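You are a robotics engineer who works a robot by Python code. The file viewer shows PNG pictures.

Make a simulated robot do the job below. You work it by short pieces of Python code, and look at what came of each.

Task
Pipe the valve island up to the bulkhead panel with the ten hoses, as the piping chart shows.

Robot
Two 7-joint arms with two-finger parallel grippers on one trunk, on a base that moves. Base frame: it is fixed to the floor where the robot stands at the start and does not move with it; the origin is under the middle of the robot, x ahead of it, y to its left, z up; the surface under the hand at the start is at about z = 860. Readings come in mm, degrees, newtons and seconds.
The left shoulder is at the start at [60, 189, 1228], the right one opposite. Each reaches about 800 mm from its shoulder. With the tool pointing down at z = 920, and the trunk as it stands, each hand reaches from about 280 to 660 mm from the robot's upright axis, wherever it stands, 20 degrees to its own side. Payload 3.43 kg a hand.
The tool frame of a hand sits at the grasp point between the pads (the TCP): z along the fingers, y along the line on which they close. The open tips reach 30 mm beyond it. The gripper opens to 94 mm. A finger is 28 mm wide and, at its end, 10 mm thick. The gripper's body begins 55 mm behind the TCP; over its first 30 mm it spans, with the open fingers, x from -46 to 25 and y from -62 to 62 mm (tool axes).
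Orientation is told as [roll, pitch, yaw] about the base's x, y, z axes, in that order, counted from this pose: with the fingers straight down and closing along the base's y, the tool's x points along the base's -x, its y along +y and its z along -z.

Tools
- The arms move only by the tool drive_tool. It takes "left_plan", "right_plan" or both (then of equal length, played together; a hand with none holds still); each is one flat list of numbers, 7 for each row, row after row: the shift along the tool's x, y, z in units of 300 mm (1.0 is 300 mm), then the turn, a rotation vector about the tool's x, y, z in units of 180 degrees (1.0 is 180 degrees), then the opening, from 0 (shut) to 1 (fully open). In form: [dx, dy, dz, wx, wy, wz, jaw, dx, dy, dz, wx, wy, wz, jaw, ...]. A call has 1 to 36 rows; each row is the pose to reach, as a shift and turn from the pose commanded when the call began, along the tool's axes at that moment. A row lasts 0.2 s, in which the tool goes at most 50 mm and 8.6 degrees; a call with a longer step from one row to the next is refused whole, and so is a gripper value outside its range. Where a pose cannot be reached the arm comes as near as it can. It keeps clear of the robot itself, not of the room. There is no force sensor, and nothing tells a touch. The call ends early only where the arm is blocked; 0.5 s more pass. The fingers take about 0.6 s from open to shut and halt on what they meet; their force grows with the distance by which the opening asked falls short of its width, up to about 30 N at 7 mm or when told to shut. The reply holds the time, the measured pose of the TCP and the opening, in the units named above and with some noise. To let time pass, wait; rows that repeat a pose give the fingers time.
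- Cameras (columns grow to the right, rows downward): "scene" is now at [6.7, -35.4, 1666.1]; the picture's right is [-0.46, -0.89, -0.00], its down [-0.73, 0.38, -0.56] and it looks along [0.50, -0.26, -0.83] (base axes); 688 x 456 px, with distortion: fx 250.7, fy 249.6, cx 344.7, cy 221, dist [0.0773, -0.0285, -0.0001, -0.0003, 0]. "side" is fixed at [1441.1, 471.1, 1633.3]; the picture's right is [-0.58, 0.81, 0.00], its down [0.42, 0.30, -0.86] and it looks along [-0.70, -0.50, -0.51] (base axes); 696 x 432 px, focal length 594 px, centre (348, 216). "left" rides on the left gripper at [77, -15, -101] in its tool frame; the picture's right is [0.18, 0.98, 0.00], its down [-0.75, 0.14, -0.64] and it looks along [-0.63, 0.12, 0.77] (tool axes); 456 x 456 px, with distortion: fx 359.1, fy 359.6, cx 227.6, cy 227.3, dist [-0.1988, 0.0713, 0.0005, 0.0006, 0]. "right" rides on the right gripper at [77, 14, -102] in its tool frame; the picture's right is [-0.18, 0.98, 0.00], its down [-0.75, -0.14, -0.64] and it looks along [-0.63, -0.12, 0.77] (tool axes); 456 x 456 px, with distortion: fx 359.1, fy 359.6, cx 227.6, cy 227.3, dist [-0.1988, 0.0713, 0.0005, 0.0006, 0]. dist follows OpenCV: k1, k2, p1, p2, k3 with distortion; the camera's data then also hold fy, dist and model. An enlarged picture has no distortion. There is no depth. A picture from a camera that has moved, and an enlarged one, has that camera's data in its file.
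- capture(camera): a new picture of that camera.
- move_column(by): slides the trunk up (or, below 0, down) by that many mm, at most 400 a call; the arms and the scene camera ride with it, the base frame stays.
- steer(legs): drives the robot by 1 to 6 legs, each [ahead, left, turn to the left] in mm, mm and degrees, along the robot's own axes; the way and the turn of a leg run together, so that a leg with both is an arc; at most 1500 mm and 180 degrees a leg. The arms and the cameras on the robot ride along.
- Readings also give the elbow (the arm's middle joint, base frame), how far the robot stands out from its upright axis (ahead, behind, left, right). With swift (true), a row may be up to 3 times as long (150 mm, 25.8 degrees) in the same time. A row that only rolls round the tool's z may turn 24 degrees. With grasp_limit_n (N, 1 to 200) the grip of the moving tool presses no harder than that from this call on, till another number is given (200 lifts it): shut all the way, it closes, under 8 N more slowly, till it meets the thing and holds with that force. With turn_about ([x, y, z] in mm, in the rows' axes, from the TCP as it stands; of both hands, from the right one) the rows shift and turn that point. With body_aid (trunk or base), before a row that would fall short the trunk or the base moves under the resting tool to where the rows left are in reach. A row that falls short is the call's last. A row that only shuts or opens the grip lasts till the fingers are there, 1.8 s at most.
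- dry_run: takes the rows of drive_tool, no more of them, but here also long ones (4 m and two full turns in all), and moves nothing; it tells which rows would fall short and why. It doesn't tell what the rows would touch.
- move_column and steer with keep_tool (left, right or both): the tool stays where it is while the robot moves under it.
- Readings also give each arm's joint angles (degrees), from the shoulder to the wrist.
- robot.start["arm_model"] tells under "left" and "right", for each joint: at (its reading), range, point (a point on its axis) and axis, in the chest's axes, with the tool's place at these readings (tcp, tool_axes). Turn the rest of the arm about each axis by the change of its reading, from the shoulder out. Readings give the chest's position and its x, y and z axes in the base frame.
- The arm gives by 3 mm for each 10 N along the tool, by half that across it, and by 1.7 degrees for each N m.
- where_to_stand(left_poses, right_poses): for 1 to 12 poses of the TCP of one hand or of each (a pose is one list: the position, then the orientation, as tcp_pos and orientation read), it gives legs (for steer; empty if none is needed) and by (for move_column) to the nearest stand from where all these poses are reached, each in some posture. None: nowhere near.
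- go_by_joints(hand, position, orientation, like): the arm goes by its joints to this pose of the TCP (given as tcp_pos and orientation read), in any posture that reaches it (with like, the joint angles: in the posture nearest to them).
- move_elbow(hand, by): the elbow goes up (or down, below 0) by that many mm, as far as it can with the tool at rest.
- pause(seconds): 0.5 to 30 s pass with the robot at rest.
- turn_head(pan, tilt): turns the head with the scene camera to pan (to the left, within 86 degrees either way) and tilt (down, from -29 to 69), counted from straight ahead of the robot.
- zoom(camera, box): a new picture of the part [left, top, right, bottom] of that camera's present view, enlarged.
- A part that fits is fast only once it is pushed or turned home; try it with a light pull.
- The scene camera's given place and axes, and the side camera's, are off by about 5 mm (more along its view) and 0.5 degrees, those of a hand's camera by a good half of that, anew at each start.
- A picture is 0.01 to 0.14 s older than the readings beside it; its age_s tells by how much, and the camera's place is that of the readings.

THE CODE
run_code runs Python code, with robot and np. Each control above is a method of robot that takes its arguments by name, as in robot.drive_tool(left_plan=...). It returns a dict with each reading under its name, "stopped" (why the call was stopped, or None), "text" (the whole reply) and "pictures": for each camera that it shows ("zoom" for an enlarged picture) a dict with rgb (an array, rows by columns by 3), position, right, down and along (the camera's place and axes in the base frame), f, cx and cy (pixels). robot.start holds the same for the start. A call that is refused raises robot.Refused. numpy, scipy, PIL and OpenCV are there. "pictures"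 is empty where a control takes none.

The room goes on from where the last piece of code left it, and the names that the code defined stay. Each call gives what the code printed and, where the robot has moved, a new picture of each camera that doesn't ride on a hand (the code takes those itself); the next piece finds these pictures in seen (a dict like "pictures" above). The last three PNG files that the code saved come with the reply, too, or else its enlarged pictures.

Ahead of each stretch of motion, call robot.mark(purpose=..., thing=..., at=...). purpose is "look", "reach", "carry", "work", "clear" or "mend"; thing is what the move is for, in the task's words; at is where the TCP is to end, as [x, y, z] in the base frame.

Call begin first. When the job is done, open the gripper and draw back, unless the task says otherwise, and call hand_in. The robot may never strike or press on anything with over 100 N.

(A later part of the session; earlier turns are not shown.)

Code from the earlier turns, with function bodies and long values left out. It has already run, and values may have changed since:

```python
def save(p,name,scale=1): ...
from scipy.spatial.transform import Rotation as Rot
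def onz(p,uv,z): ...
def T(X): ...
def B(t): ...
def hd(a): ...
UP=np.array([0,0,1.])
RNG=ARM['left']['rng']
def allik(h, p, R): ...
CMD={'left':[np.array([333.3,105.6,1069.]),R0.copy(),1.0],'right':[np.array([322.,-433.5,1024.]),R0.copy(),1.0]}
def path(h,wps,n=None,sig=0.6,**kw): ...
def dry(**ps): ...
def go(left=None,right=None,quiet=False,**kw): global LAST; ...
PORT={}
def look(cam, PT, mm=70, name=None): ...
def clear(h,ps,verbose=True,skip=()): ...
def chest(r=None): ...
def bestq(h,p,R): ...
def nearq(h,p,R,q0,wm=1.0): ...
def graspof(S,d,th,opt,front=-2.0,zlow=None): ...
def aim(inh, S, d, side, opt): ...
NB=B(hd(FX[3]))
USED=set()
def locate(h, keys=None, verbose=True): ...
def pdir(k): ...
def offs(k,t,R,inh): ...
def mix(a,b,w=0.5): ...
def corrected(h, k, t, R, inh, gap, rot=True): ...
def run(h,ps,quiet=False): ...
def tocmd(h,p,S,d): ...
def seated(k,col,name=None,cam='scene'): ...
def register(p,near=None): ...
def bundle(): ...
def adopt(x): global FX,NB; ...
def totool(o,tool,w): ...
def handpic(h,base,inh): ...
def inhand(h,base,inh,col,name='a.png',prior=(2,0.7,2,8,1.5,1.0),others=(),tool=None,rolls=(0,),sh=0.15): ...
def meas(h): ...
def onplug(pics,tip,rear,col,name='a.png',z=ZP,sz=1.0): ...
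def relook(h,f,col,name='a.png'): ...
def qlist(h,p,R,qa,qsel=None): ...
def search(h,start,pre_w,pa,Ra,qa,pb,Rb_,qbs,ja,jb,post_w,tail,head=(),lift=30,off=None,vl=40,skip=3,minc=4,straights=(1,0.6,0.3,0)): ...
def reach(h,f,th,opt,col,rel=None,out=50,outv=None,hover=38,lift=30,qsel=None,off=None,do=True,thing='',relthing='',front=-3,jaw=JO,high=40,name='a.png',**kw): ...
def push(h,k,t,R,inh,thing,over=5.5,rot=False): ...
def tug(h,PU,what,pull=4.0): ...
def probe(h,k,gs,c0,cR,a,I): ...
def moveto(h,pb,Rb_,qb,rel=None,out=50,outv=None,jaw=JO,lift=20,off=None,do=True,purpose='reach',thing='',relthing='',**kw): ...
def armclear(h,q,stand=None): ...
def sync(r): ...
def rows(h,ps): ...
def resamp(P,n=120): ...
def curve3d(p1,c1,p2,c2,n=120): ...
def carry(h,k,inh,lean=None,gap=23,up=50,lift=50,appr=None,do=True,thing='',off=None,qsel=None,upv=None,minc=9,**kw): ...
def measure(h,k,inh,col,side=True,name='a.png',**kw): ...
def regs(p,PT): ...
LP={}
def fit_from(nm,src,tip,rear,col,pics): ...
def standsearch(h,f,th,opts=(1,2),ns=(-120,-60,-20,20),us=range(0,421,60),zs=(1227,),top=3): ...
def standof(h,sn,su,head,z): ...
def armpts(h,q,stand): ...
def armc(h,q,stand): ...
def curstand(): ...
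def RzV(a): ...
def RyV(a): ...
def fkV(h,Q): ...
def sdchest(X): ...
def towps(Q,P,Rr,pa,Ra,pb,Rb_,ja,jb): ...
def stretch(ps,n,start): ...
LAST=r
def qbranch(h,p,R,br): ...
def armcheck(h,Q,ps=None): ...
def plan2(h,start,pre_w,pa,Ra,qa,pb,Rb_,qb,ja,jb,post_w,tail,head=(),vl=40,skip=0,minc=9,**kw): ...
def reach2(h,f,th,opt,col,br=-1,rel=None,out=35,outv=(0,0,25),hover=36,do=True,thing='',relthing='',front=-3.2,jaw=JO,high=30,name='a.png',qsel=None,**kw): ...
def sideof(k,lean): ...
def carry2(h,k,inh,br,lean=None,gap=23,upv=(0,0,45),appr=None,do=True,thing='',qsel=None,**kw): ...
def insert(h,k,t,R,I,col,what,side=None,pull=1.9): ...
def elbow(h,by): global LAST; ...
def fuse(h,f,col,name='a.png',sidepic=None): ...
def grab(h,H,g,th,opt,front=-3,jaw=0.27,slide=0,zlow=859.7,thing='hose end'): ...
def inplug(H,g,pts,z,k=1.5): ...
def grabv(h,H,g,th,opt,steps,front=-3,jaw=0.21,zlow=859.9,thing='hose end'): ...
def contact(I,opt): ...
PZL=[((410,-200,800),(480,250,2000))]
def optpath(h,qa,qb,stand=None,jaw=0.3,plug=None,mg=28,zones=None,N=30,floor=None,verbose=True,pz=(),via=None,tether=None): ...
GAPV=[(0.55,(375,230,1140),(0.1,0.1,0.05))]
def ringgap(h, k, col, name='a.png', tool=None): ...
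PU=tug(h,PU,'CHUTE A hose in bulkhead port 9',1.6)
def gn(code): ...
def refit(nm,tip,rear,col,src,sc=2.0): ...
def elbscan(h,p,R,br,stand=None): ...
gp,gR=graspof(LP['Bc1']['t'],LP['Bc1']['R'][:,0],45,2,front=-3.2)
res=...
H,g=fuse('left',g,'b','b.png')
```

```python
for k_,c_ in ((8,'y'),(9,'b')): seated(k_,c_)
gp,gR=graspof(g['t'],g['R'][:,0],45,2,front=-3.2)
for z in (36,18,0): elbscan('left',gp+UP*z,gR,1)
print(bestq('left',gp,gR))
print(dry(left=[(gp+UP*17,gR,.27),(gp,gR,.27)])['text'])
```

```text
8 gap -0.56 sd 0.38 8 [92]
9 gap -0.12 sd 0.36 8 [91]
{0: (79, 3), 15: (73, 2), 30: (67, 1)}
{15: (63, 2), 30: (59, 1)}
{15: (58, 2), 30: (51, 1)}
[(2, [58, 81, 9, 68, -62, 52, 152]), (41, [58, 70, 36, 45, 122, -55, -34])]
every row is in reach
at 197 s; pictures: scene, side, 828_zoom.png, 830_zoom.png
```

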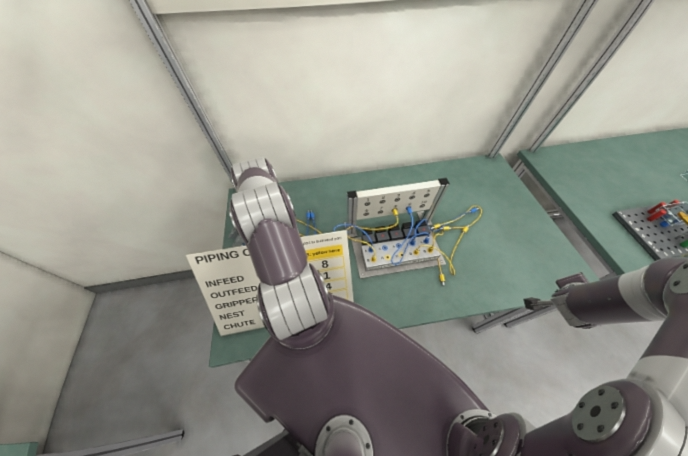

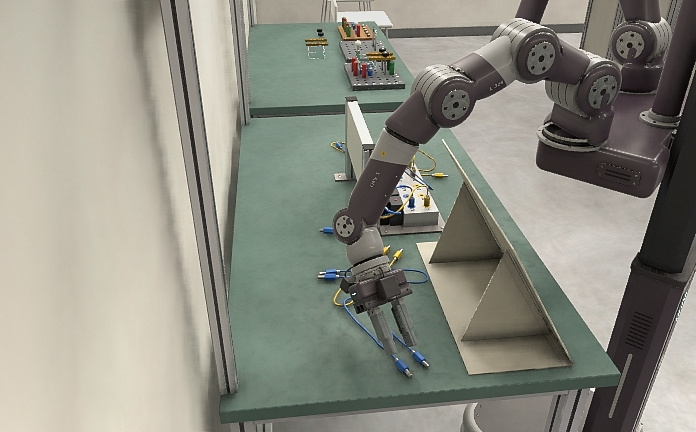

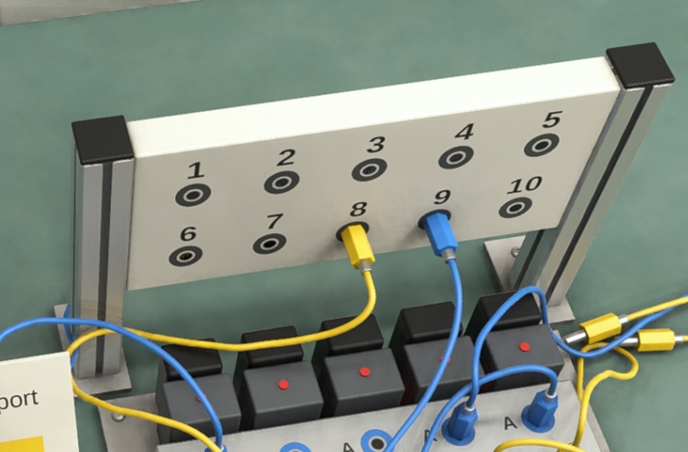

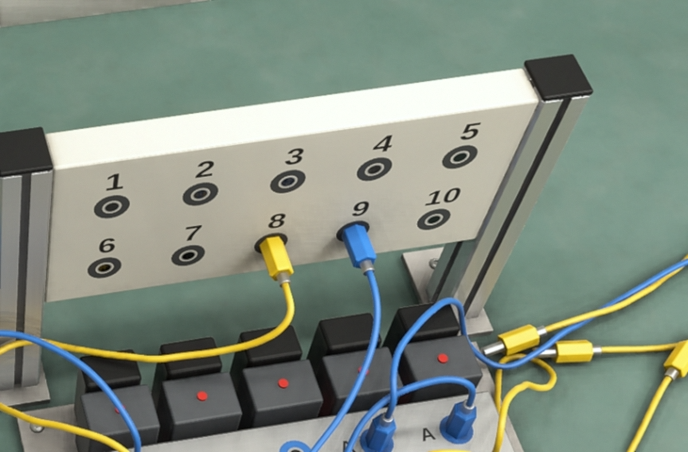

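```python
INH=grab('left',H,g,44,2,front=-3.2,jaw=0.27,thing='blue hose end for OUTFEED A')
base=robot.capture(camera='left')['pictures']['left']
INH=inhand('left',base,INH,'b',rolls=(0,30)); contact(INH,2)
Sv=look('scene',[305,70,930],200,'b.png'); save(Sv,'b.png',2)
for br in (1,-1):
    carry2('left','A1',INH,br,lean=180,gap=24,upv=(0,-15,60),appr=[(-10,0,60)],do=False,pz=PZL,via=GAPV)
```

```text
5 every row is in reach
left T [451.39 609.77 890.7 ] err(T) [ 1.59  0.02 -0.1 ] rot [ 0.16  0.14 -0.01] w 13.3 q [58.9, 70.4, 35.1, 46.5, -57.7, 54.5, 145.4] t 198.5
in hand [-7.71 -0.06 42.3 ] theta 44.4 yaw 0.5 tip [-17.71   0.06  52.1 ] sd [1.1  0.2  0.28 1.74 0.32 0.31] [68] rms 0.62 []
axis above low corner 6.2, low corner at -23.9, contact to -17.6, front corner -4.3
to [(11, [-29, 20, 82, 66, -94, 44, -18]), (9, [-29, 20, 82, 66, 86, -44, 162])]
  cost 932 {'zone1': (0, 30)} limits 1.0
 qa [ 57.  60.  31.  63. -57.  54. 148.] qb [-31.  11.  74.  82. -90.  44. -20.] 46 {} 
  every row is in reach
[[450.0, 608.0, 900.0], [455.0, 579.0, 964.0], [464.0, 537.0, 998.0], [465.0, 488.0, 1032.0], [459.0, 432.0, 1065.0], [448.0, 377.0, 1092.0], [430.0, 322.0, 1110.0], [408.0, 276.0, 1117.0], [385.0, 237.0, 1112.0], [363.0, 206.0, 1098.0], [343.0, 179.0, 1078.0], [326.0, 154.0, 1059.0], [310.0, 127.0, 1042.0], [294.0, 100.0, 1028.0], [293.0, 90.0, 992.0], [298.0, 90.0, 964.0]]
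to [(11, [-29, 20, 82, 66, -94, 44, -18]), (9, [-29, 20, 82, 66, 86, -44, 162])]
  cost 421 {'zone1': (5, 30)} limits 1.0
 qa [ 57.  60.  31.  63. -57.  54. 148.] qb [-31.   8.  78.  78.  92. -44. 157.] 27 {('chart', 'body'): (24.8, 14)} 
  every row is in reach
[[450.0, 608.0, 900.0], [444.0, 558.0, 964.0], [425.0, 469.0, 1004.0], [410.0, 385.0, 1052.0], [393.0, 298.0, 1096.0], [366.0, 207.0, 1122.0], [334.0, 129.0, 1092.0], [294.0, 92.0, 1026.0], [296.0, 90.0, 976.0]]
at 199 s; pictures: scene, side, a.png, b.png
```

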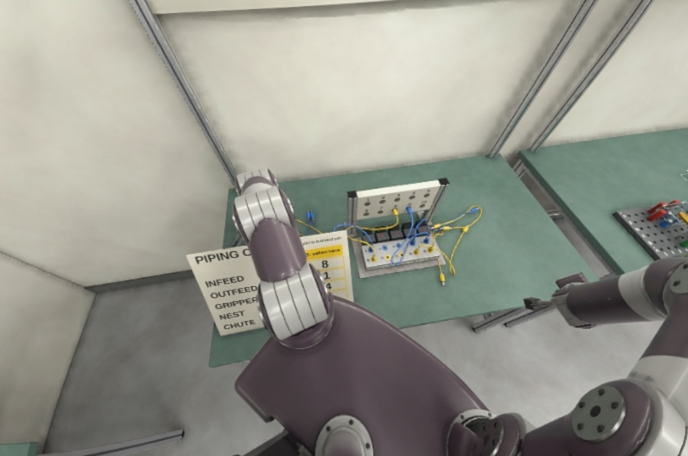

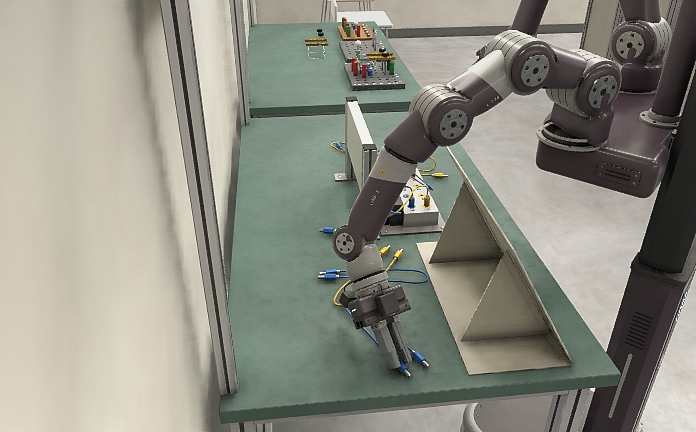

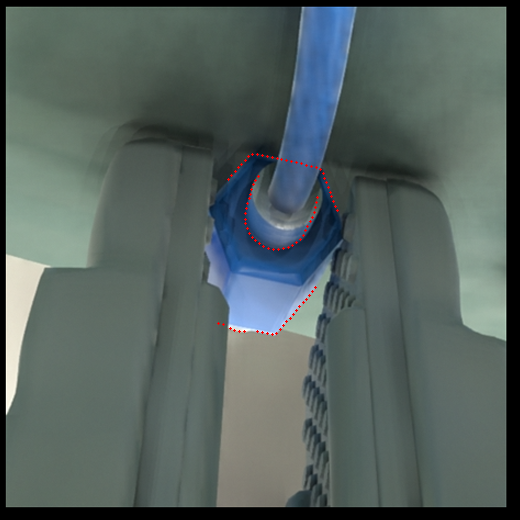

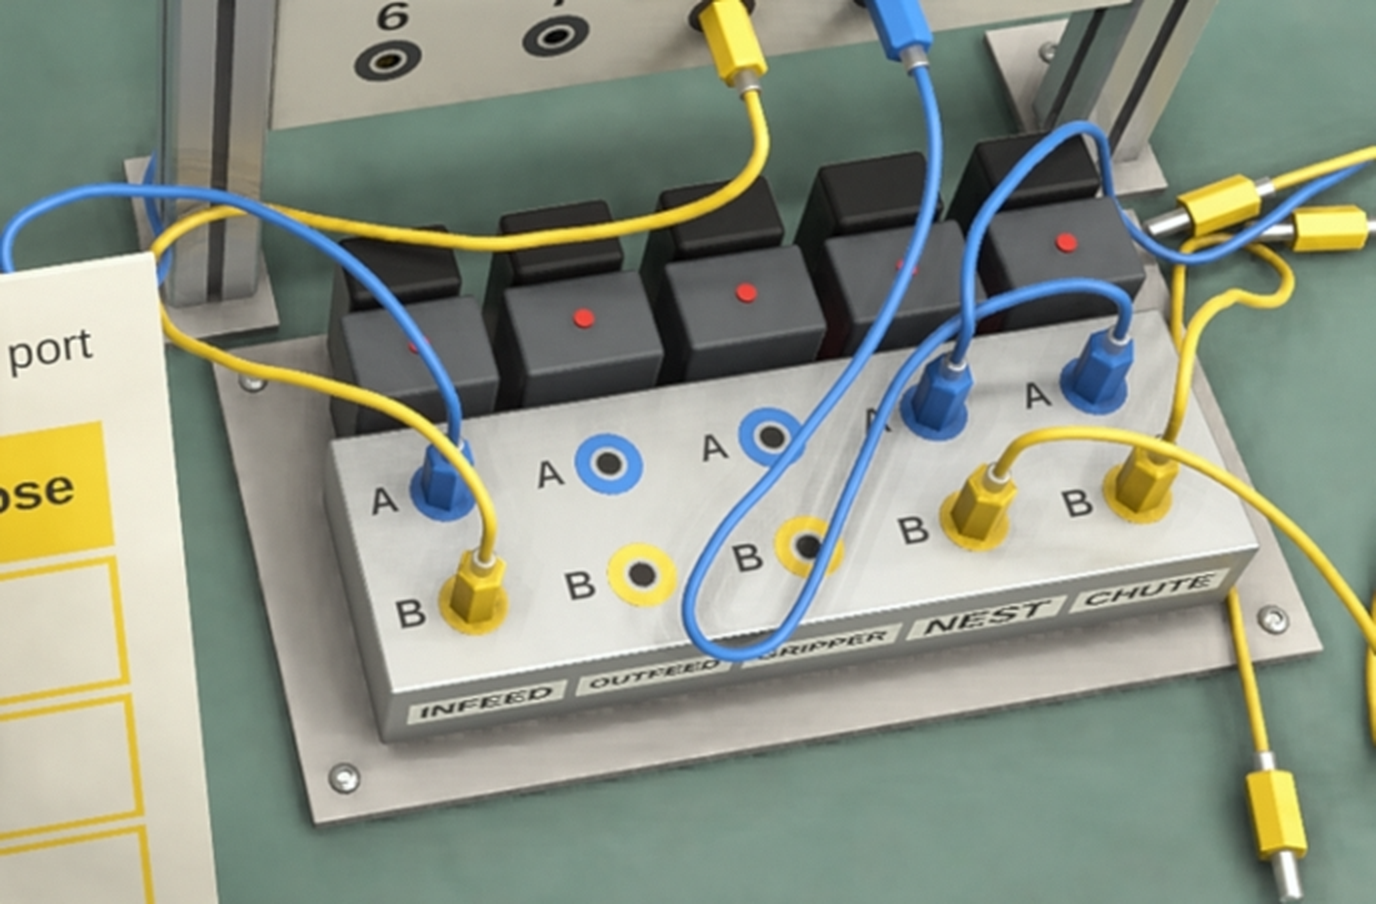

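```python
h='left'
tp6,tR6=aim(INH,B(PORT[6])-NB*24,NB,sideof(6,0),0); print('port6',bestq(h,tp6,tR6),T(tp6)); clear(h,[(tp6+NB*30,tR6,0.)])
def holdpose(inh,S,head,pitch,roll=0):
    d_=B(hd(head)*np.cos(np.radians(pitch))+np.array([0,0,np.sin(np.radians(pitch))]))
    side_=Rot.from_rotvec(d_*np.radians(roll)).apply(UP)
    return aim(inh,B(S),d_,side_,0)
for S_ in ((570,420,1375),(510,600,1375)):
  for head in (0,20,40,60):
    for pitch in (0,20,40):
        p_,R_=holdpose(INH,S_,head,pitch); print(S_,head,pitch,bestq(h,p_,R_)[0])
```

```text
port6 [(11, [-11, 5, 82, 79, -109, 38, 160]), (43, [-11, 25, 52, 101, 58, -43, -3])] [ 366.11  142.61 1013.7 ]
clearance<25: {('panel', 'tip'): (-2.5, 0), ('panel', 'body'): (18.2, 0)}
(570, 420, 1375) 0 0 (13, [54, 2, 4, 102, 13, 29, -18])
(570, 420, 1375) 0 20 (12, [55, -5, 10, 119, 131, 12, -137])
(570, 420, 1375) 0 40 (0, [56, -16, 39, 115, 164, 43, -170])
(570, 420, 1375) 20 0 (14, [43, -4, 18, 92, -27, 35, 39])
(570, 420, 1375) 20 20 (16, [39, -2, 7, 119, -104, 24, 116])
(570, 420, 1375) 20 40 (5, [37, -13, 37, 114, -142, 48, 155])
(570, 420, 1375) 40 0 (3, [35, 12, 1, 94, -44, 51, 71])
(570, 420, 1375) 40 20 (5, [28, 9, 3, 110, -82, 49, 111])
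(570, 420, 1375) 40 40 (-6, [26, -23, 73, 72, -102, 61, 123])
(570, 420, 1375) 60 0 (-17, [31, 16, 12, 71, -45, 72, 85])
(570, 420, 1375) 60 20 (-16, [24, 21, 3, 92, -70, 71, 110])
(570, 420, 1375) 60 40 (-26, [21, 22, 15, 94, -90, 82, 129])
(510, 600, 1375) 0 0 (9, [86, 1, 13, 91, 40, 45, -64])
(510, 600, 1375) 0 20 (13, [92, -2, 16, 109, 86, 41, -111])
(510, 600, 1375) 0 40 (-1, [95, -20, 57, 93, 114, 56, -136])
(510, 600, 1375) 20 0 (15, [77, 0, 6, 102, 17, 29, -24])
(510, 600, 1375) 20 20 (11, [79, -6, 11, 120, 122, 15, -129])
(510, 600, 1375) 20 40 (4, [80, -13, 32, 120, 159, 46, -167])
(510, 600, 1375) 40 0 (13, [66, 1, 5, 102, -26, 32, 36])
(510, 600, 1375) 40 20 (13, [62, -5, 10, 119, -107, 21, 118])
(510, 600, 1375) 40 40 (6, [61, -11, 31, 119, -147, 49, 159])
(510, 600, 1375) 60 0 (5, [57, 6, 8, 92, -43, 50, 69])
(510, 600, 1375) 60 20 (7, [51, 3, 10, 109, -83, 47, 110])
(510, 600, 1375) 60 40 (-5, [48, -21, 65, 82, -106, 60, 128])
at 199 s; pictures: none, as the robot has not moved
```

```python
def hop(h,pb,Rb_,qb,upv=None,jaw=0.,post=(),vl=36,do=True,purpose='carry',thing='',minc=9,skip=2,**kw):
    p0,Rc,j0=CMD[h]; pa=p0+(0 if upv is None else B(upv)); qa,m=nearq(h,pa,Rc,LAST[h+'_joint angles'],wm=0.1); qb=nearq(h,pb,Rb_,qb)[0]
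    ps,ok,Q=plan2(h,tuple(CMD[h]),[] if upv is None else [(pa,Rc,j0)],pa,Rc,qa,pb,Rb_,qb,j0,jaw,list(post),[],vl=vl,skip=skip,minc=minc,**kw)
    if not(do and ok): return ps,ok,Q
    robot.mark(purpose=purpose,thing=thing,at=ps[-1][0].tolist()); r=run(h,ps); return not r['stopped']
pH,RH=holdpose(INH,(575,415,1375),20,0)
ok=hop('left',pH,RH,[43,-4,18,92,-27,35,39],upv=(5,-12,50),plug=INH,thing='OUTFEED A hose, lifted out of the pile')
Dp=look('side',[480,430,1000],520); save(Dp,'a.png',2)
```

```text
cost 223 {} limits 1.0
 qa [ 57.  64.  27.  63. -58.  54. 148.] qb [ 42.  -2.  17.  91. -28.  35.  40.] 19 {} 
  every row is in reach
[[451.0, 607.0, 900.0], [472.0, 582.0, 987.0], [497.0, 544.0, 1082.0], [517.0, 508.0, 1172.0], [531.0, 468.0, 1264.0], [539.0, 427.0, 1349.0], [542.0, 403.0, 1400.0]]
left T [ 540.79  402.96 1398.  ] err(T) [-1.18 -0.17 -1.83] rot [-0.01  0.1  -0.02] w 13.3 q [42.1, -0.8, 14.4, 93.5, -28.8, 34.4, 40.6] t 203.3
at 204 s; pictures: scene, side, a.png
```

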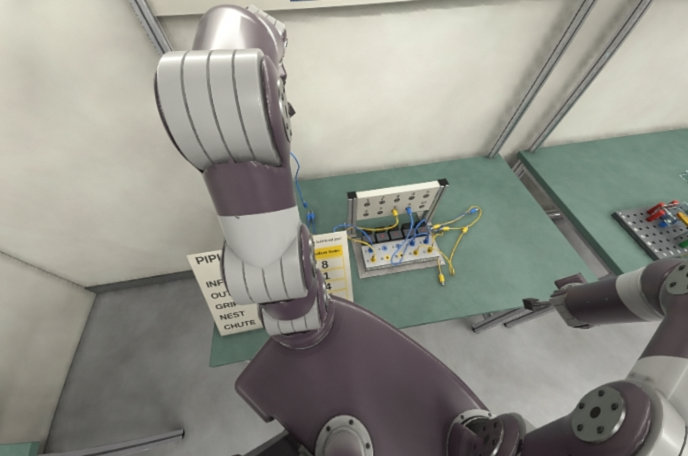

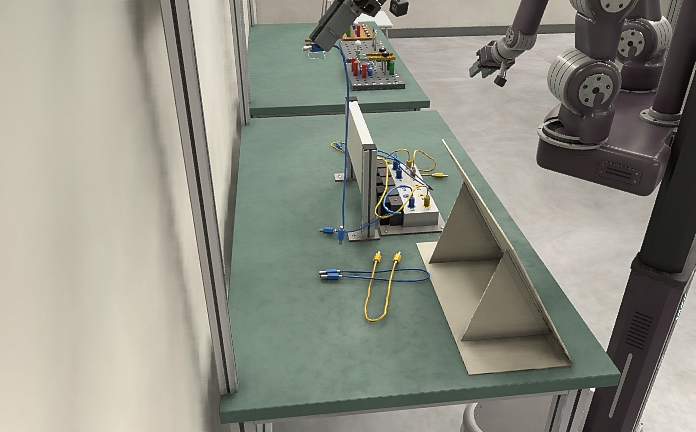

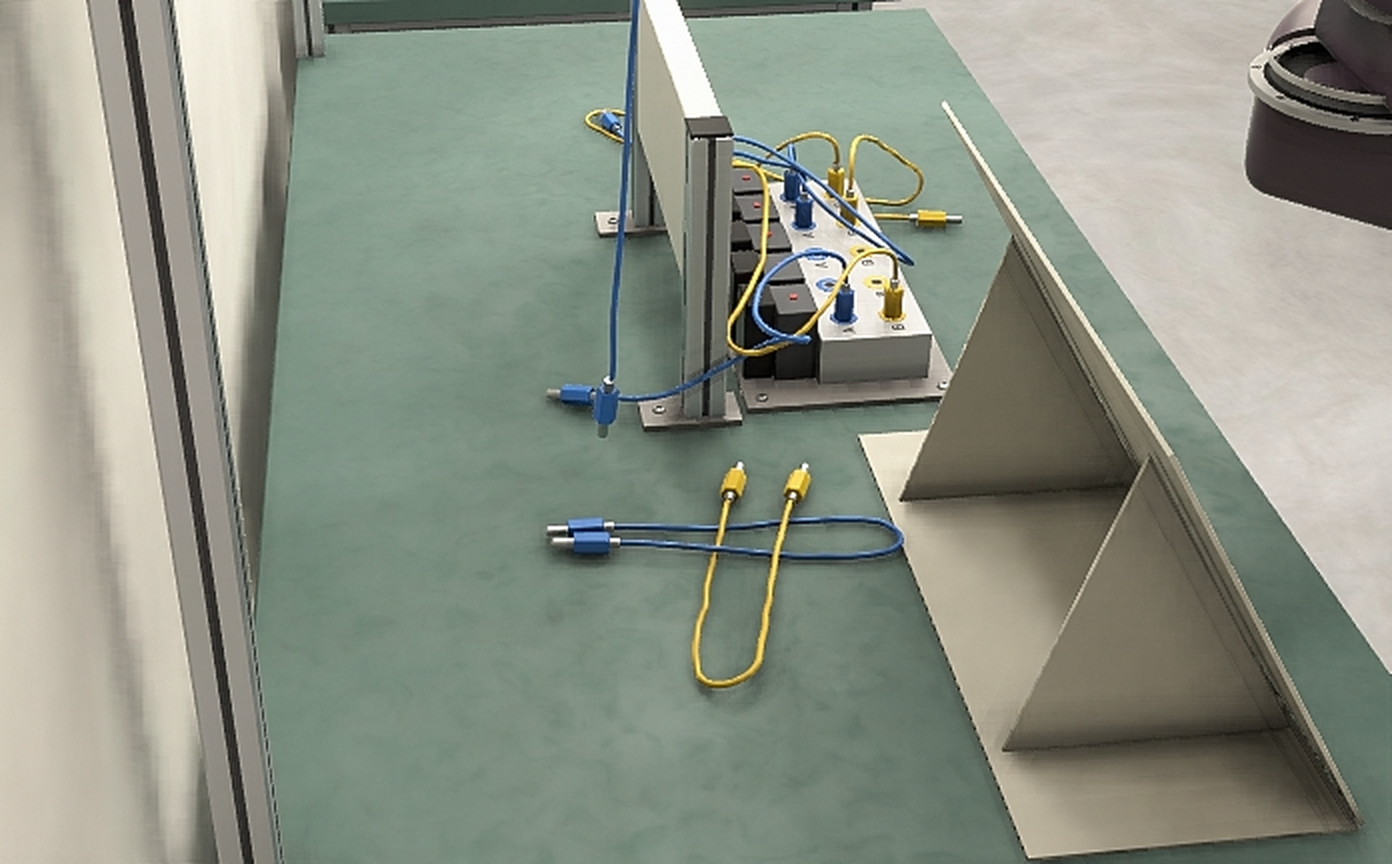

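```python
D1=look('side',[510,390,930],160); save(D1,'a.png')
S1=look('scene',[510,390,930],160); save(S1,'b.png')
print([T(onz(Dp,np.array(u_)/2,866)).round() for u_ in ((712,685),(735,485),(797,485),(590,543),(585,525),(900,540))])
for S_ in ((650,580,1365),(630,580,1365)):
  for head in (10,20,30,40):
    for pitch in (0,10):
        p_,R_=holdpose(INH,S_,head,pitch); print(S_,head,pitch,bestq(h,p_,R_)[0])
```

```text
[array([480., 504., 866.]), array([431., 298., 866.]), array([388., 303., 866.]), array([539., 353., 866.]), array([540., 332., 866.]), array([332., 374., 866.])]
(650, 580, 1365) 10 0 (17, [69, 19, 15, 66, 16, 37, -23])
(650, 580, 1365) 10 10 (28, [70, 10, 25, 73, 33, 22, -41])
(650, 580, 1365) 20 0 (19, [65, 17, 18, 65, 0, 36, 0])
(650, 580, 1365) 20 10 (26, [65, 8, 27, 72, -1, 18, 0])
(650, 580, 1365) 30 0 (17, [61, 19, 15, 66, -16, 38, 23])
(650, 580, 1365) 30 10 (28, [60, 10, 25, 73, -34, 22, 41])
(650, 580, 1365) 40 0 (12, [57, 27, 3, 70, -29, 43, 42])
(650, 580, 1365) 40 10 (23, [55, 17, 16, 75, -50, 32, 63])
(630, 580, 1365) 10 0 (19, [70, 15, 17, 71, 18, 36, -26])
(630, 580, 1365) 10 10 (25, [71, 7, 24, 79, 38, 21, -47])
(630, 580, 1365) 20 0 (21, [66, 13, 20, 70, 1, 34, -2])
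(630, 580, 1365) 20 10 (24, [66, 11, 15, 86, 2, 14, -3])
(630, 580, 1365) 30 0 (19, [61, 14, 17, 70, -16, 36, 23])
(630, 580, 1365) 30 10 (24, [61, 7, 25, 78, -36, 20, 42])
(630, 580, 1365) 40 0 (14, [58, 21, 8, 73, -30, 41, 43])
(630, 580, 1365) 40 10 (24, [56, 13, 17, 80, -53, 30, 66])
at 207 s; pictures: a.png, b.png
```

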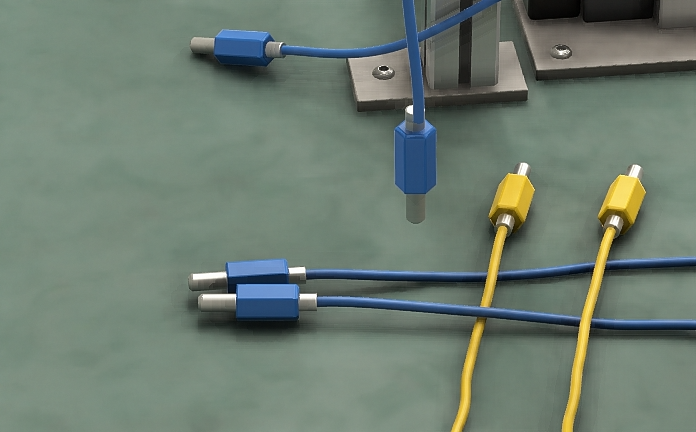

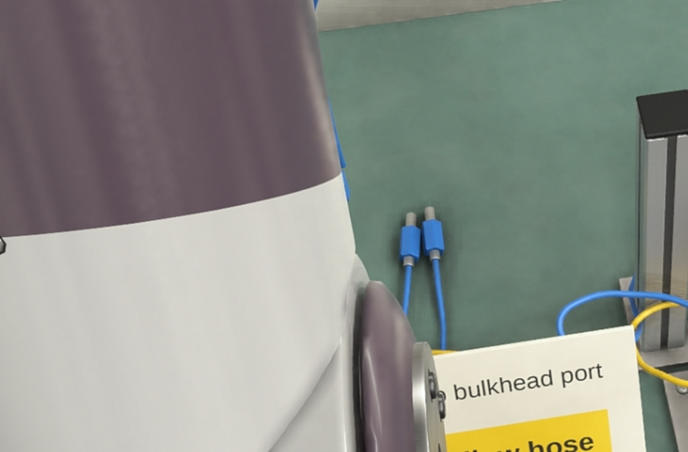

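```python
def carry3(h,k,inh,qsel,pre,qpre,lean=None,gap=24,appr=None,do=True,thing='',**kw):
    a=pdir(k); tp,tR=aim(inh,B(PORT[k])-a*gap,a,sideof(k,lean),0); pa,Ra=pre[-1][:2]; qa,m=nearq(h,pa,Ra,qpre,wm=0.1)
    pts=[tp-a*45] if appr is None else [tp+B(o) for o in appr]; pb=pts[0]; print('to',bestq(h,tp,tR)); qb=nearq(h,pb,tR,qsel)[0]
    ps,ok,Q=plan2(h,tuple(CMD[h]),pre,pa,Ra,qa,pb,tR,qb,0.,0.,[(p,tR,0.,0.6) for p in pts[1:]]+[(tp,tR,0.,0.5)],[(tp+a*(gap+6),tR,0.)],vl=34,skip=2,plug=inh,**kw)
    if not(do and ok): return ps,ok,Q
    robot.mark(purpose='carry',thing=thing,at=tp.tolist()); r=run(h,ps); return not r['stopped']
pre=[holdpose(INH,(635,560,1335),25,3)+(0.,0.8),holdpose(INH,(640,585,1290),25,3)+(0.,0.7),holdpose(INH,(615,540,1225),22,0)+(0.,0.9)]
r_=carry3('left',6,INH,[-11,25,52,101,58,-43,-3],pre,[61,25,20,70,-10,25,15],lean=0,appr=[(-25,25,45),(-15,5,8)],pz=PZL,via=[(0.65,(375,230,1140),(0.1,0.1,0.05))],do=False)
```

```text
to [(11, [-11, 6, 83, 77, -110, 38, 160]), (42, [-11, 30, 46, 104, 56, -44, -1])]
  cost 222 {'chart': (7, 30)} limits 16.0
 qa [ 60.   5.  43.  78. -27.  11.  30.] qb [-13.  14.  53. 112.  59. -43.  -3.] 32 {('chart', 'body'): (13.1, 25)} 
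  left hand would fall short: row 17 (row 17: joint 2 at its end (1 is at the shoulder); short by 11.0 mm and 0.0 degrees; another posture of the arm reaches the last pose;
[[545.0, 410.0, 1398.0], [574.0, 478.0, 1378.0], [601.0, 545.0, 1352.0], [597.0, 553.0, 1288.0], [563.0, 482.0, 1239.0], [513.0, 403.0, 1204.0], [453.0, 329.0, 1172.0], [400.0, 243.0, 1162.0], [352.0, 159.0, 1136.0], [344.0, 162.0, 1052.0], [364.0, 143.0, 1015.0]]
at 210 s; pictures: scene, side
```

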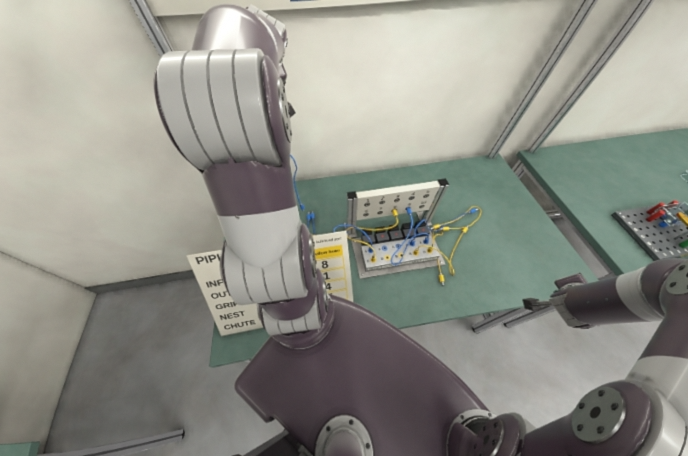

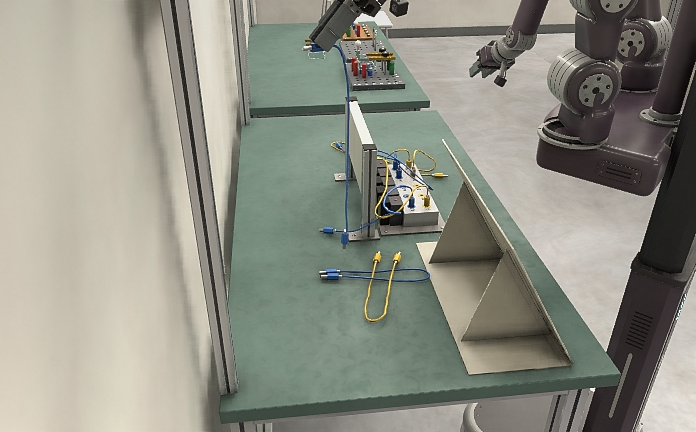

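```python
for pit,S3 in ((-25,(540,400,1160)),(-15,(540,380,1140)),(-30,(500,330,1120))):
    pre=[holdpose(INH,(635,560,1335),25,3)+(0.,0.8),holdpose(INH,(640,585,1290),25,0)+(0.,0.7),holdpose(INH,(615,540,1225),20,-6)+(0.,0.9),holdpose(INH,S3,8,pit)+(0.,1)]
    r_=carry3('left',6,INH,[-11,25,52,101,58,-43,-3],pre,[40,10,40,80,-10,25,15],lean=0,appr=[(-20,8,45),(-13,2,8)],pz=PZL,via=[(0.5,(385,215,1120),(0.1,0.1,0.05))],do=False)
```

```text
to [(11, [-11, 6, 83, 77, -110, 38, 160]), (42, [-11, 30, 46, 104, 56, -44, -1])]
  cost 148 {'chart': (24, 30)} limits 17.0
 qa [48.  7. 36. 87. -4. 31.  8.] qb [-14.  17.  50. 110.  62. -42.  -6.] 33 {} 
  every row is in reach
[[545.0, 410.0, 1398.0], [574.0, 478.0, 1378.0], [601.0, 545.0, 1352.0], [598.0, 552.0, 1288.0], [562.0, 484.0, 1234.0], [519.0, 400.0, 1199.0], [456.0, 328.0, 1166.0], [385.0, 265.0, 1132.0], [357.0, 181.0, 1104.0], [349.0, 140.0, 1065.0], [357.0, 144.0, 1022.0]]
to [(11, [-11, 6, 83, 77, -110, 38, 160]), (42, [-11, 30, 46, 104, 56, -44, -1])]
  cost 137 {'chart': (24, 30)} limits 16.0
 qa [ 44.  -1.  48.  91. -20.  14.  27.] qb [-14.  17.  50. 110.  62. -42.  -6.] 33 {} 
  every row is in reach
[[545.0, 410.0, 1398.0], [574.0, 478.0, 1378.0], [601.0, 545.0, 1352.0], [598.0, 552.0, 1288.0], [564.0, 485.0, 1230.0], [525.0, 402.0, 1187.0], [471.0, 331.0, 1156.0], [391.0, 270.0, 1128.0], [357.0, 181.0, 1102.0], [348.0, 140.0, 1066.0], [357.0, 144.0, 1022.0]]
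to [(11, [-11, 6, 83, 77, -110, 38, 160]), (42, [-11, 30, 46, 104, 56, -44, -1])]
  cost 109 {'chart': (24, 30)} limits 17.0
 qa [37.  5. 43. 89. -8. 30. 21.] qb [-14.  17.  50. 110.  62. -42.  -6.] 33 {} 
  every row is in reach
[[545.0, 410.0, 1398.0], [574.0, 478.0, 1378.0], [601.0, 545.0, 1352.0], [598.0, 552.0, 1288.0], [563.0, 487.0, 1234.0], [520.0, 403.0, 1194.0], [473.0, 321.0, 1157.0], [397.0, 266.0, 1128.0], [359.0, 179.0, 1100.0], [348.0, 141.0, 1065.0], [357.0, 144.0, 1022.0]]
at 214 s; pictures: scene, side
```

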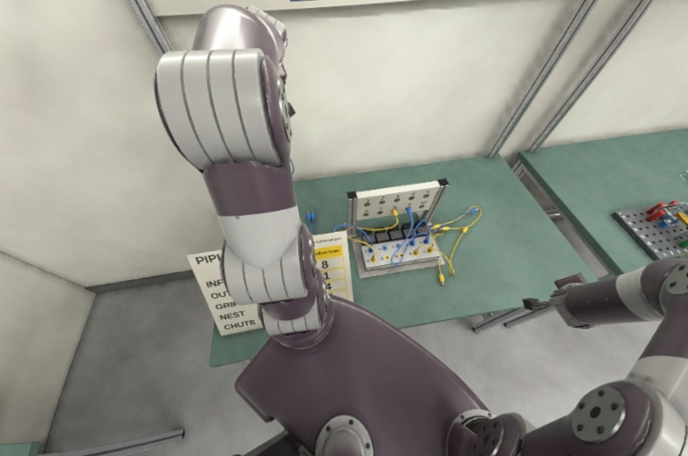

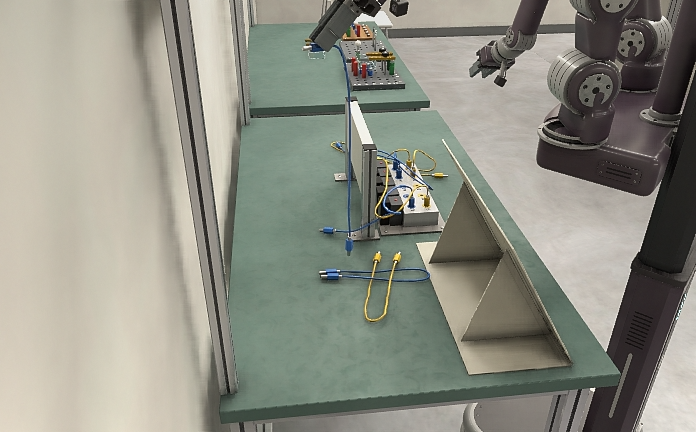

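```python
elbscan('left',tp6,tR6,-1); elbscan('left',tp6,tR6,1)
pre=[holdpose(INH,(635,560,1335),25,3)+(0.,0.8),holdpose(INH,(640,585,1290),25,0)+(0.,0.7),holdpose(INH,(615,540,1225),20,-6)+(0.,0.9),holdpose(INH,(540,400,1160),8,-25)+(0.,1)]
ok=carry3('left',6,INH,[-11,25,52,101,58,-43,-3],pre,[40,10,40,80,-10,25,15],lean=0,appr=[(-20,8,45),(-13,2,8)],pz=PZL,via=[(0.5,(385,215,1120),(0.1,0.1,0.05))],thing='OUTFEED A hose to bulkhead port 6')
if ok is True:
    t,R,I=measure('left',6,INH,'b',side=False); contact(I,2)
    Dp=look('side',[470,330,900],420); save(Dp,'b.png',2)
```

```text
{15: (66, 21), 30: (66, 28), 45: (66, 38), 60: (66, 31), 75: (66, 17), 90: (66, 4)}
{15: (66, 0), 60: (66, 0), 75: (66, 3), 90: (66, 4)}
to [(11, [-11, 6, 83, 77, -110, 38, 160]), (42, [-11, 30, 46, 104, 56, -44, -1])]
  cost 148 {'chart': (24, 30)} limits 17.0
 qa [48.  7. 36. 87. -4. 31.  8.] qb [-14.  17.  50. 110.  62. -42.  -6.] 33 {} 
  every row is in reach
[[545.0, 410.0, 1398.0], [574.0, 478.0, 1378.0], [601.0, 545.0, 1352.0], [598.0, 552.0, 1288.0], [562.0, 484.0, 1234.0], [519.0, 400.0, 1199.0], [456.0, 328.0, 1166.0], [385.0, 265.0, 1132.0], [357.0, 181.0, 1104.0], [349.0, 140.0, 1065.0], [357.0, 144.0, 1022.0]]
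left T [ 364.82  140.96 1014.1 ] err(T) [-1.29 -1.65  0.4 ] rot [ 0.1  -0.   -0.08] w 13.0 q [-11.2, 37.3, 33.9, 112.7, 53.0, -46.7, 3.7] t 221.2
ports [(6, 0.3), (7, 1.0)] corr T [-0.31  0.41 -0.37] [0.01 0.01 0.  ] res [0.1, 0.1, -0.0, -0.0]
in hand [-8.24  0.1  42.41] theta 41.9 yaw 0.0 tip [-18.66   0.1   51.76] sd [1.04 0.22 0.28 1.76 0.43 0.33] [66] rms 0.83 []
tip - port (T) [-10.87  -1.     0.17] gap of shoulder 24.96 tilt [-0.06 -0.63  2.54]
axis above low corner 5.4, low corner at -24.6, contact to -18.6, front corner -4.2
at 221 s; pictures: scene, side, a.png, b.png
```

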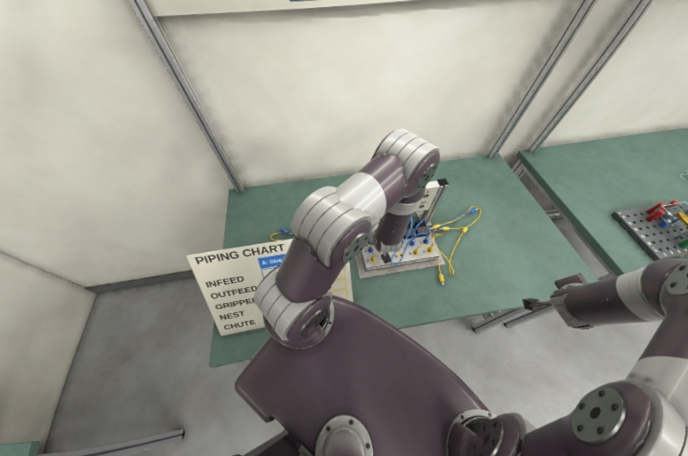

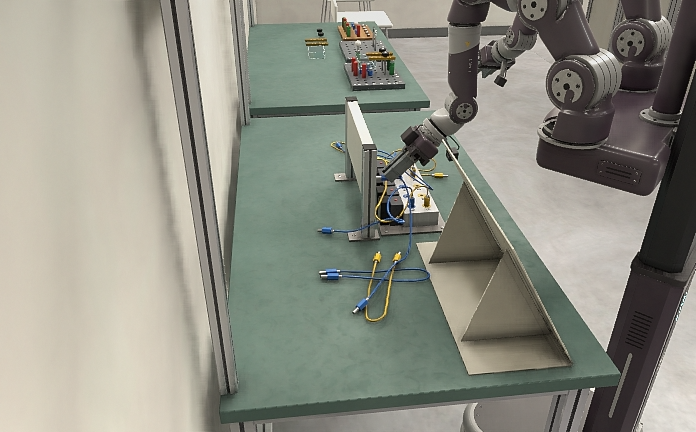

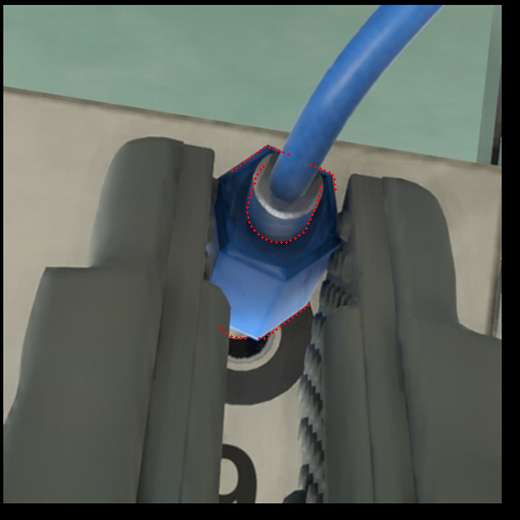

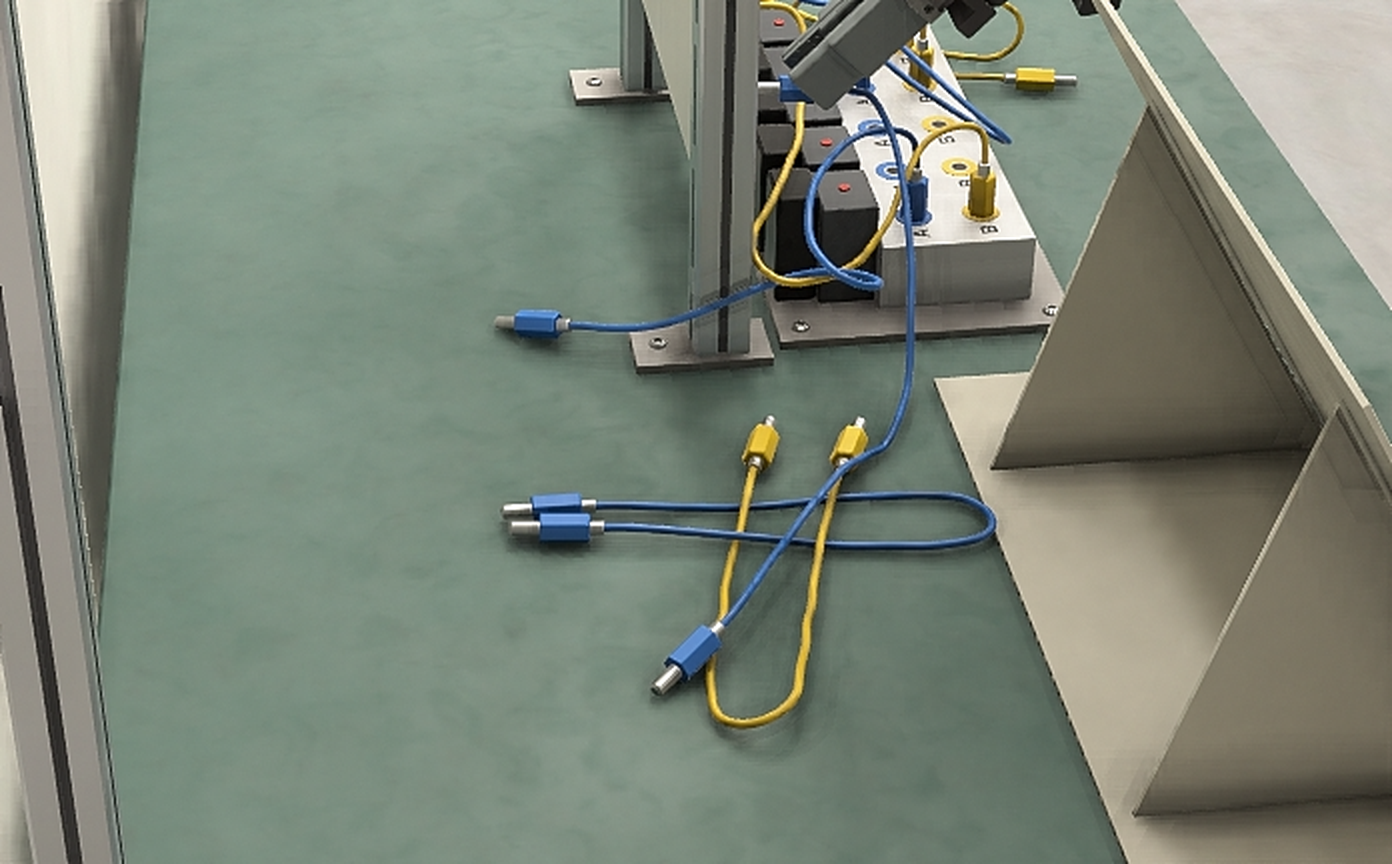

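```python
def sideview(k):
    # side picture round port k, registered on the nearest free valve ports
    return look('side',PORT[k]+[-25,0,0])
t,R,base=locate('left'); Ds=sideview(6)
I2=inhand('left',base,I,'b',others=[Ds],tool=(t,R),rolls=(0,15,30,45),sh=1.5,name='b.png'); offs(6,t,R,I2); contact(I2,2)
```

```text
ports [(6, 0.4), (7, 1.0)] corr T [-0.68  0.49 -0.27] [ 0.03  0.01 -0.01] res [0.2, 0.3, -0.0, -0.0]
in hand [-8.35  0.06 42.51] theta 41.7 yaw -0.2 tip [-18.79   0.02  51.83] sd [0.81 0.25 0.23 1.5  0.36 0.27] [66, 98] rms 0.55 [[-0.1, 0.0]]
tip - port (T) [-11.1   -0.99   0.31] gap of shoulder 25.18 tilt [-0.07 -0.79  2.7 ]
axis above low corner 5.3, low corner at -24.8, contact to -18.8, front corner -4.3
at 221 s; pictures: b.png
```

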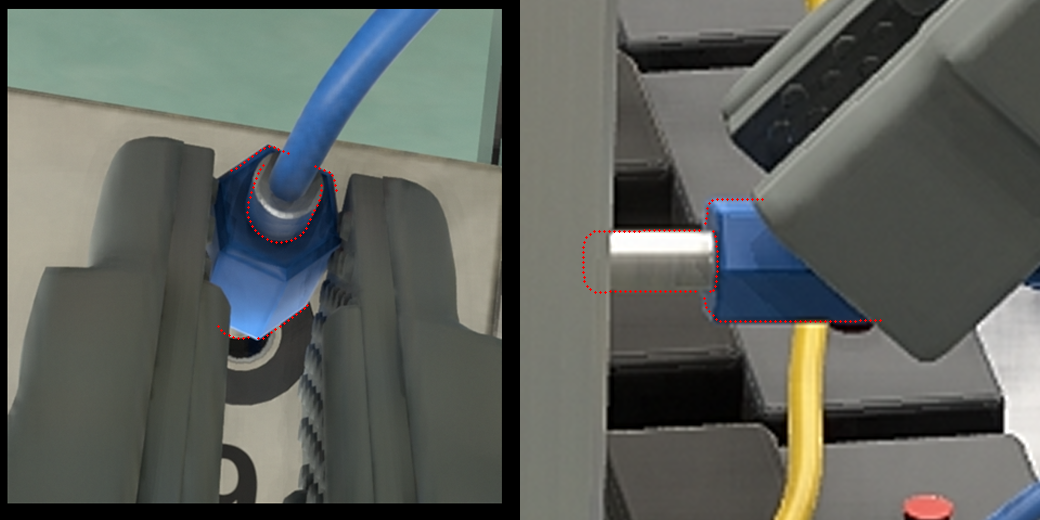

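```python
def insert(h,k,t,R,I,col,what,side=None,pull=1.8):
    side=isinstance(k,str) if side is None else side
    e,d=t+R@(I[0]+14.1*I[1][:,0])-B(PORT[k]),R@I[1][:,0]; a=pdir(k)
    def safe(I2):
        # only the part of the difference across the plug's axis matters
        v=I2[0]+14*I2[1][:,0]-I[0]-14*I[1][:,0]; ax=I[1][:,0]; dt=np.linalg.norm(v-ax*(v@ax)); da=np.degrees(np.linalg.norm(I2[1][:,0]-ax))
        if dt>0.8 or da>2.0: print('in-hand fit differs by %.1f mm %.1f deg'%(dt,da)); return False
        return True
    if -(e@a)>5 or np.linalg.norm(e-a*(e@a))>2 or np.degrees(np.linalg.norm(d-a))>1.2:
        cp,cR=corrected(h,k,t,R,I,17.5)
        robot.mark(purpose='carry',thing=what,at=cp.tolist()); go(quiet=True,**{h:path(h,[(cp,cR,0.)],vl=10,sig=0.35)})
        t,R,I2=measure(h,k,I,col,side=side)
        if not safe(I2): return dict(fail='fit',t=t,R=R,I=I,I2=I2)
        I=mix(I,I2); e=t+R@(I[0]+14.1*I[1][:,0])-B(PORT[k])
        if np.linalg.norm(e-a*(e@a))>2.5: print('still far off'); return dict(fail='off',t=t,R=R,I=I)
    PU=push(h,k,t,R,I,'push '+what,over=6)
    if PU is None: return dict(fail='entry',t=t,R=R,I=I)
    USED.add(k); t,R,I2=measure(h,k,I,col,side=side); gap=-(t+R@I2[0]-B(PORT[k]))@a; gap0=-(t+R@I[0]-B(PORT[k]))@a
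    print('GAP %.2f (with the earlier in-hand pose %.2f)'%(gap,gap0)); PU.update(t=t,R=R,I=I,gap=gap,gap0=gap0)
    if gap0>0.5 or gap>1.0: print('NOT HOME?'); return PU
    return tug(h,PU,what,pull)
PU=insert('left',6,t,R,I2,'b','OUTFEED A hose into bulkhead port 6')
print({k:v for k,v in PU.items() if k in('gap','gap0','mv','fail')})
Dp=look('side',[470,400,866],200); save(Dp,'b.png',2)
```

```text
ports [(6, 0.3), (7, 1.0)] corr T [-0.75 -0.21 -0.82] [ 0.02  0.01 -0.01] res [0.2, 0.2, -0.0, -0.0]
in hand [-8.33  0.02 42.43] theta 41.6 yaw -0.3 tip [-18.8   -0.06  51.73] sd [1.02 0.3  0.25 1.8  0.41 0.31] [67] rms 0.64 []
tip - port (T) [-1.42  0.34 -0.4 ] gap of shoulder 15.52 tilt [-0.    0.19  0.44]
halfway lag 1.6
home lag 4.7 w 12.9
ports [(7, 1.0)] corr T [-0.31 -0.04 -0.98] [ 0.01  0.01 -0.  ] res [0.0, -0.0]
in hand [-8.15 -0.08 42.23] theta 41.7 yaw -0.3 tip [-18.62  -0.14  51.54] sd [1.03 0.32 0.29 1.7  0.48 0.38] [65] rms 0.66 []
tip - port (T) [13.99  0.51  0.03] gap of shoulder 0.11 tilt [-0.   -0.08 -0.32]
GAP 0.11 (with the earlier in-hand pose -0.18)
pull: moved out -0.34 lag 2.8
{'gap': np.float64(0.11058469857700289), 'gap0': np.float64(-0.1844575476616318), 'mv': np.float64(-0.34044683269364756)}
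at 226 s; pictures: scene, side, a.png, b.png
```

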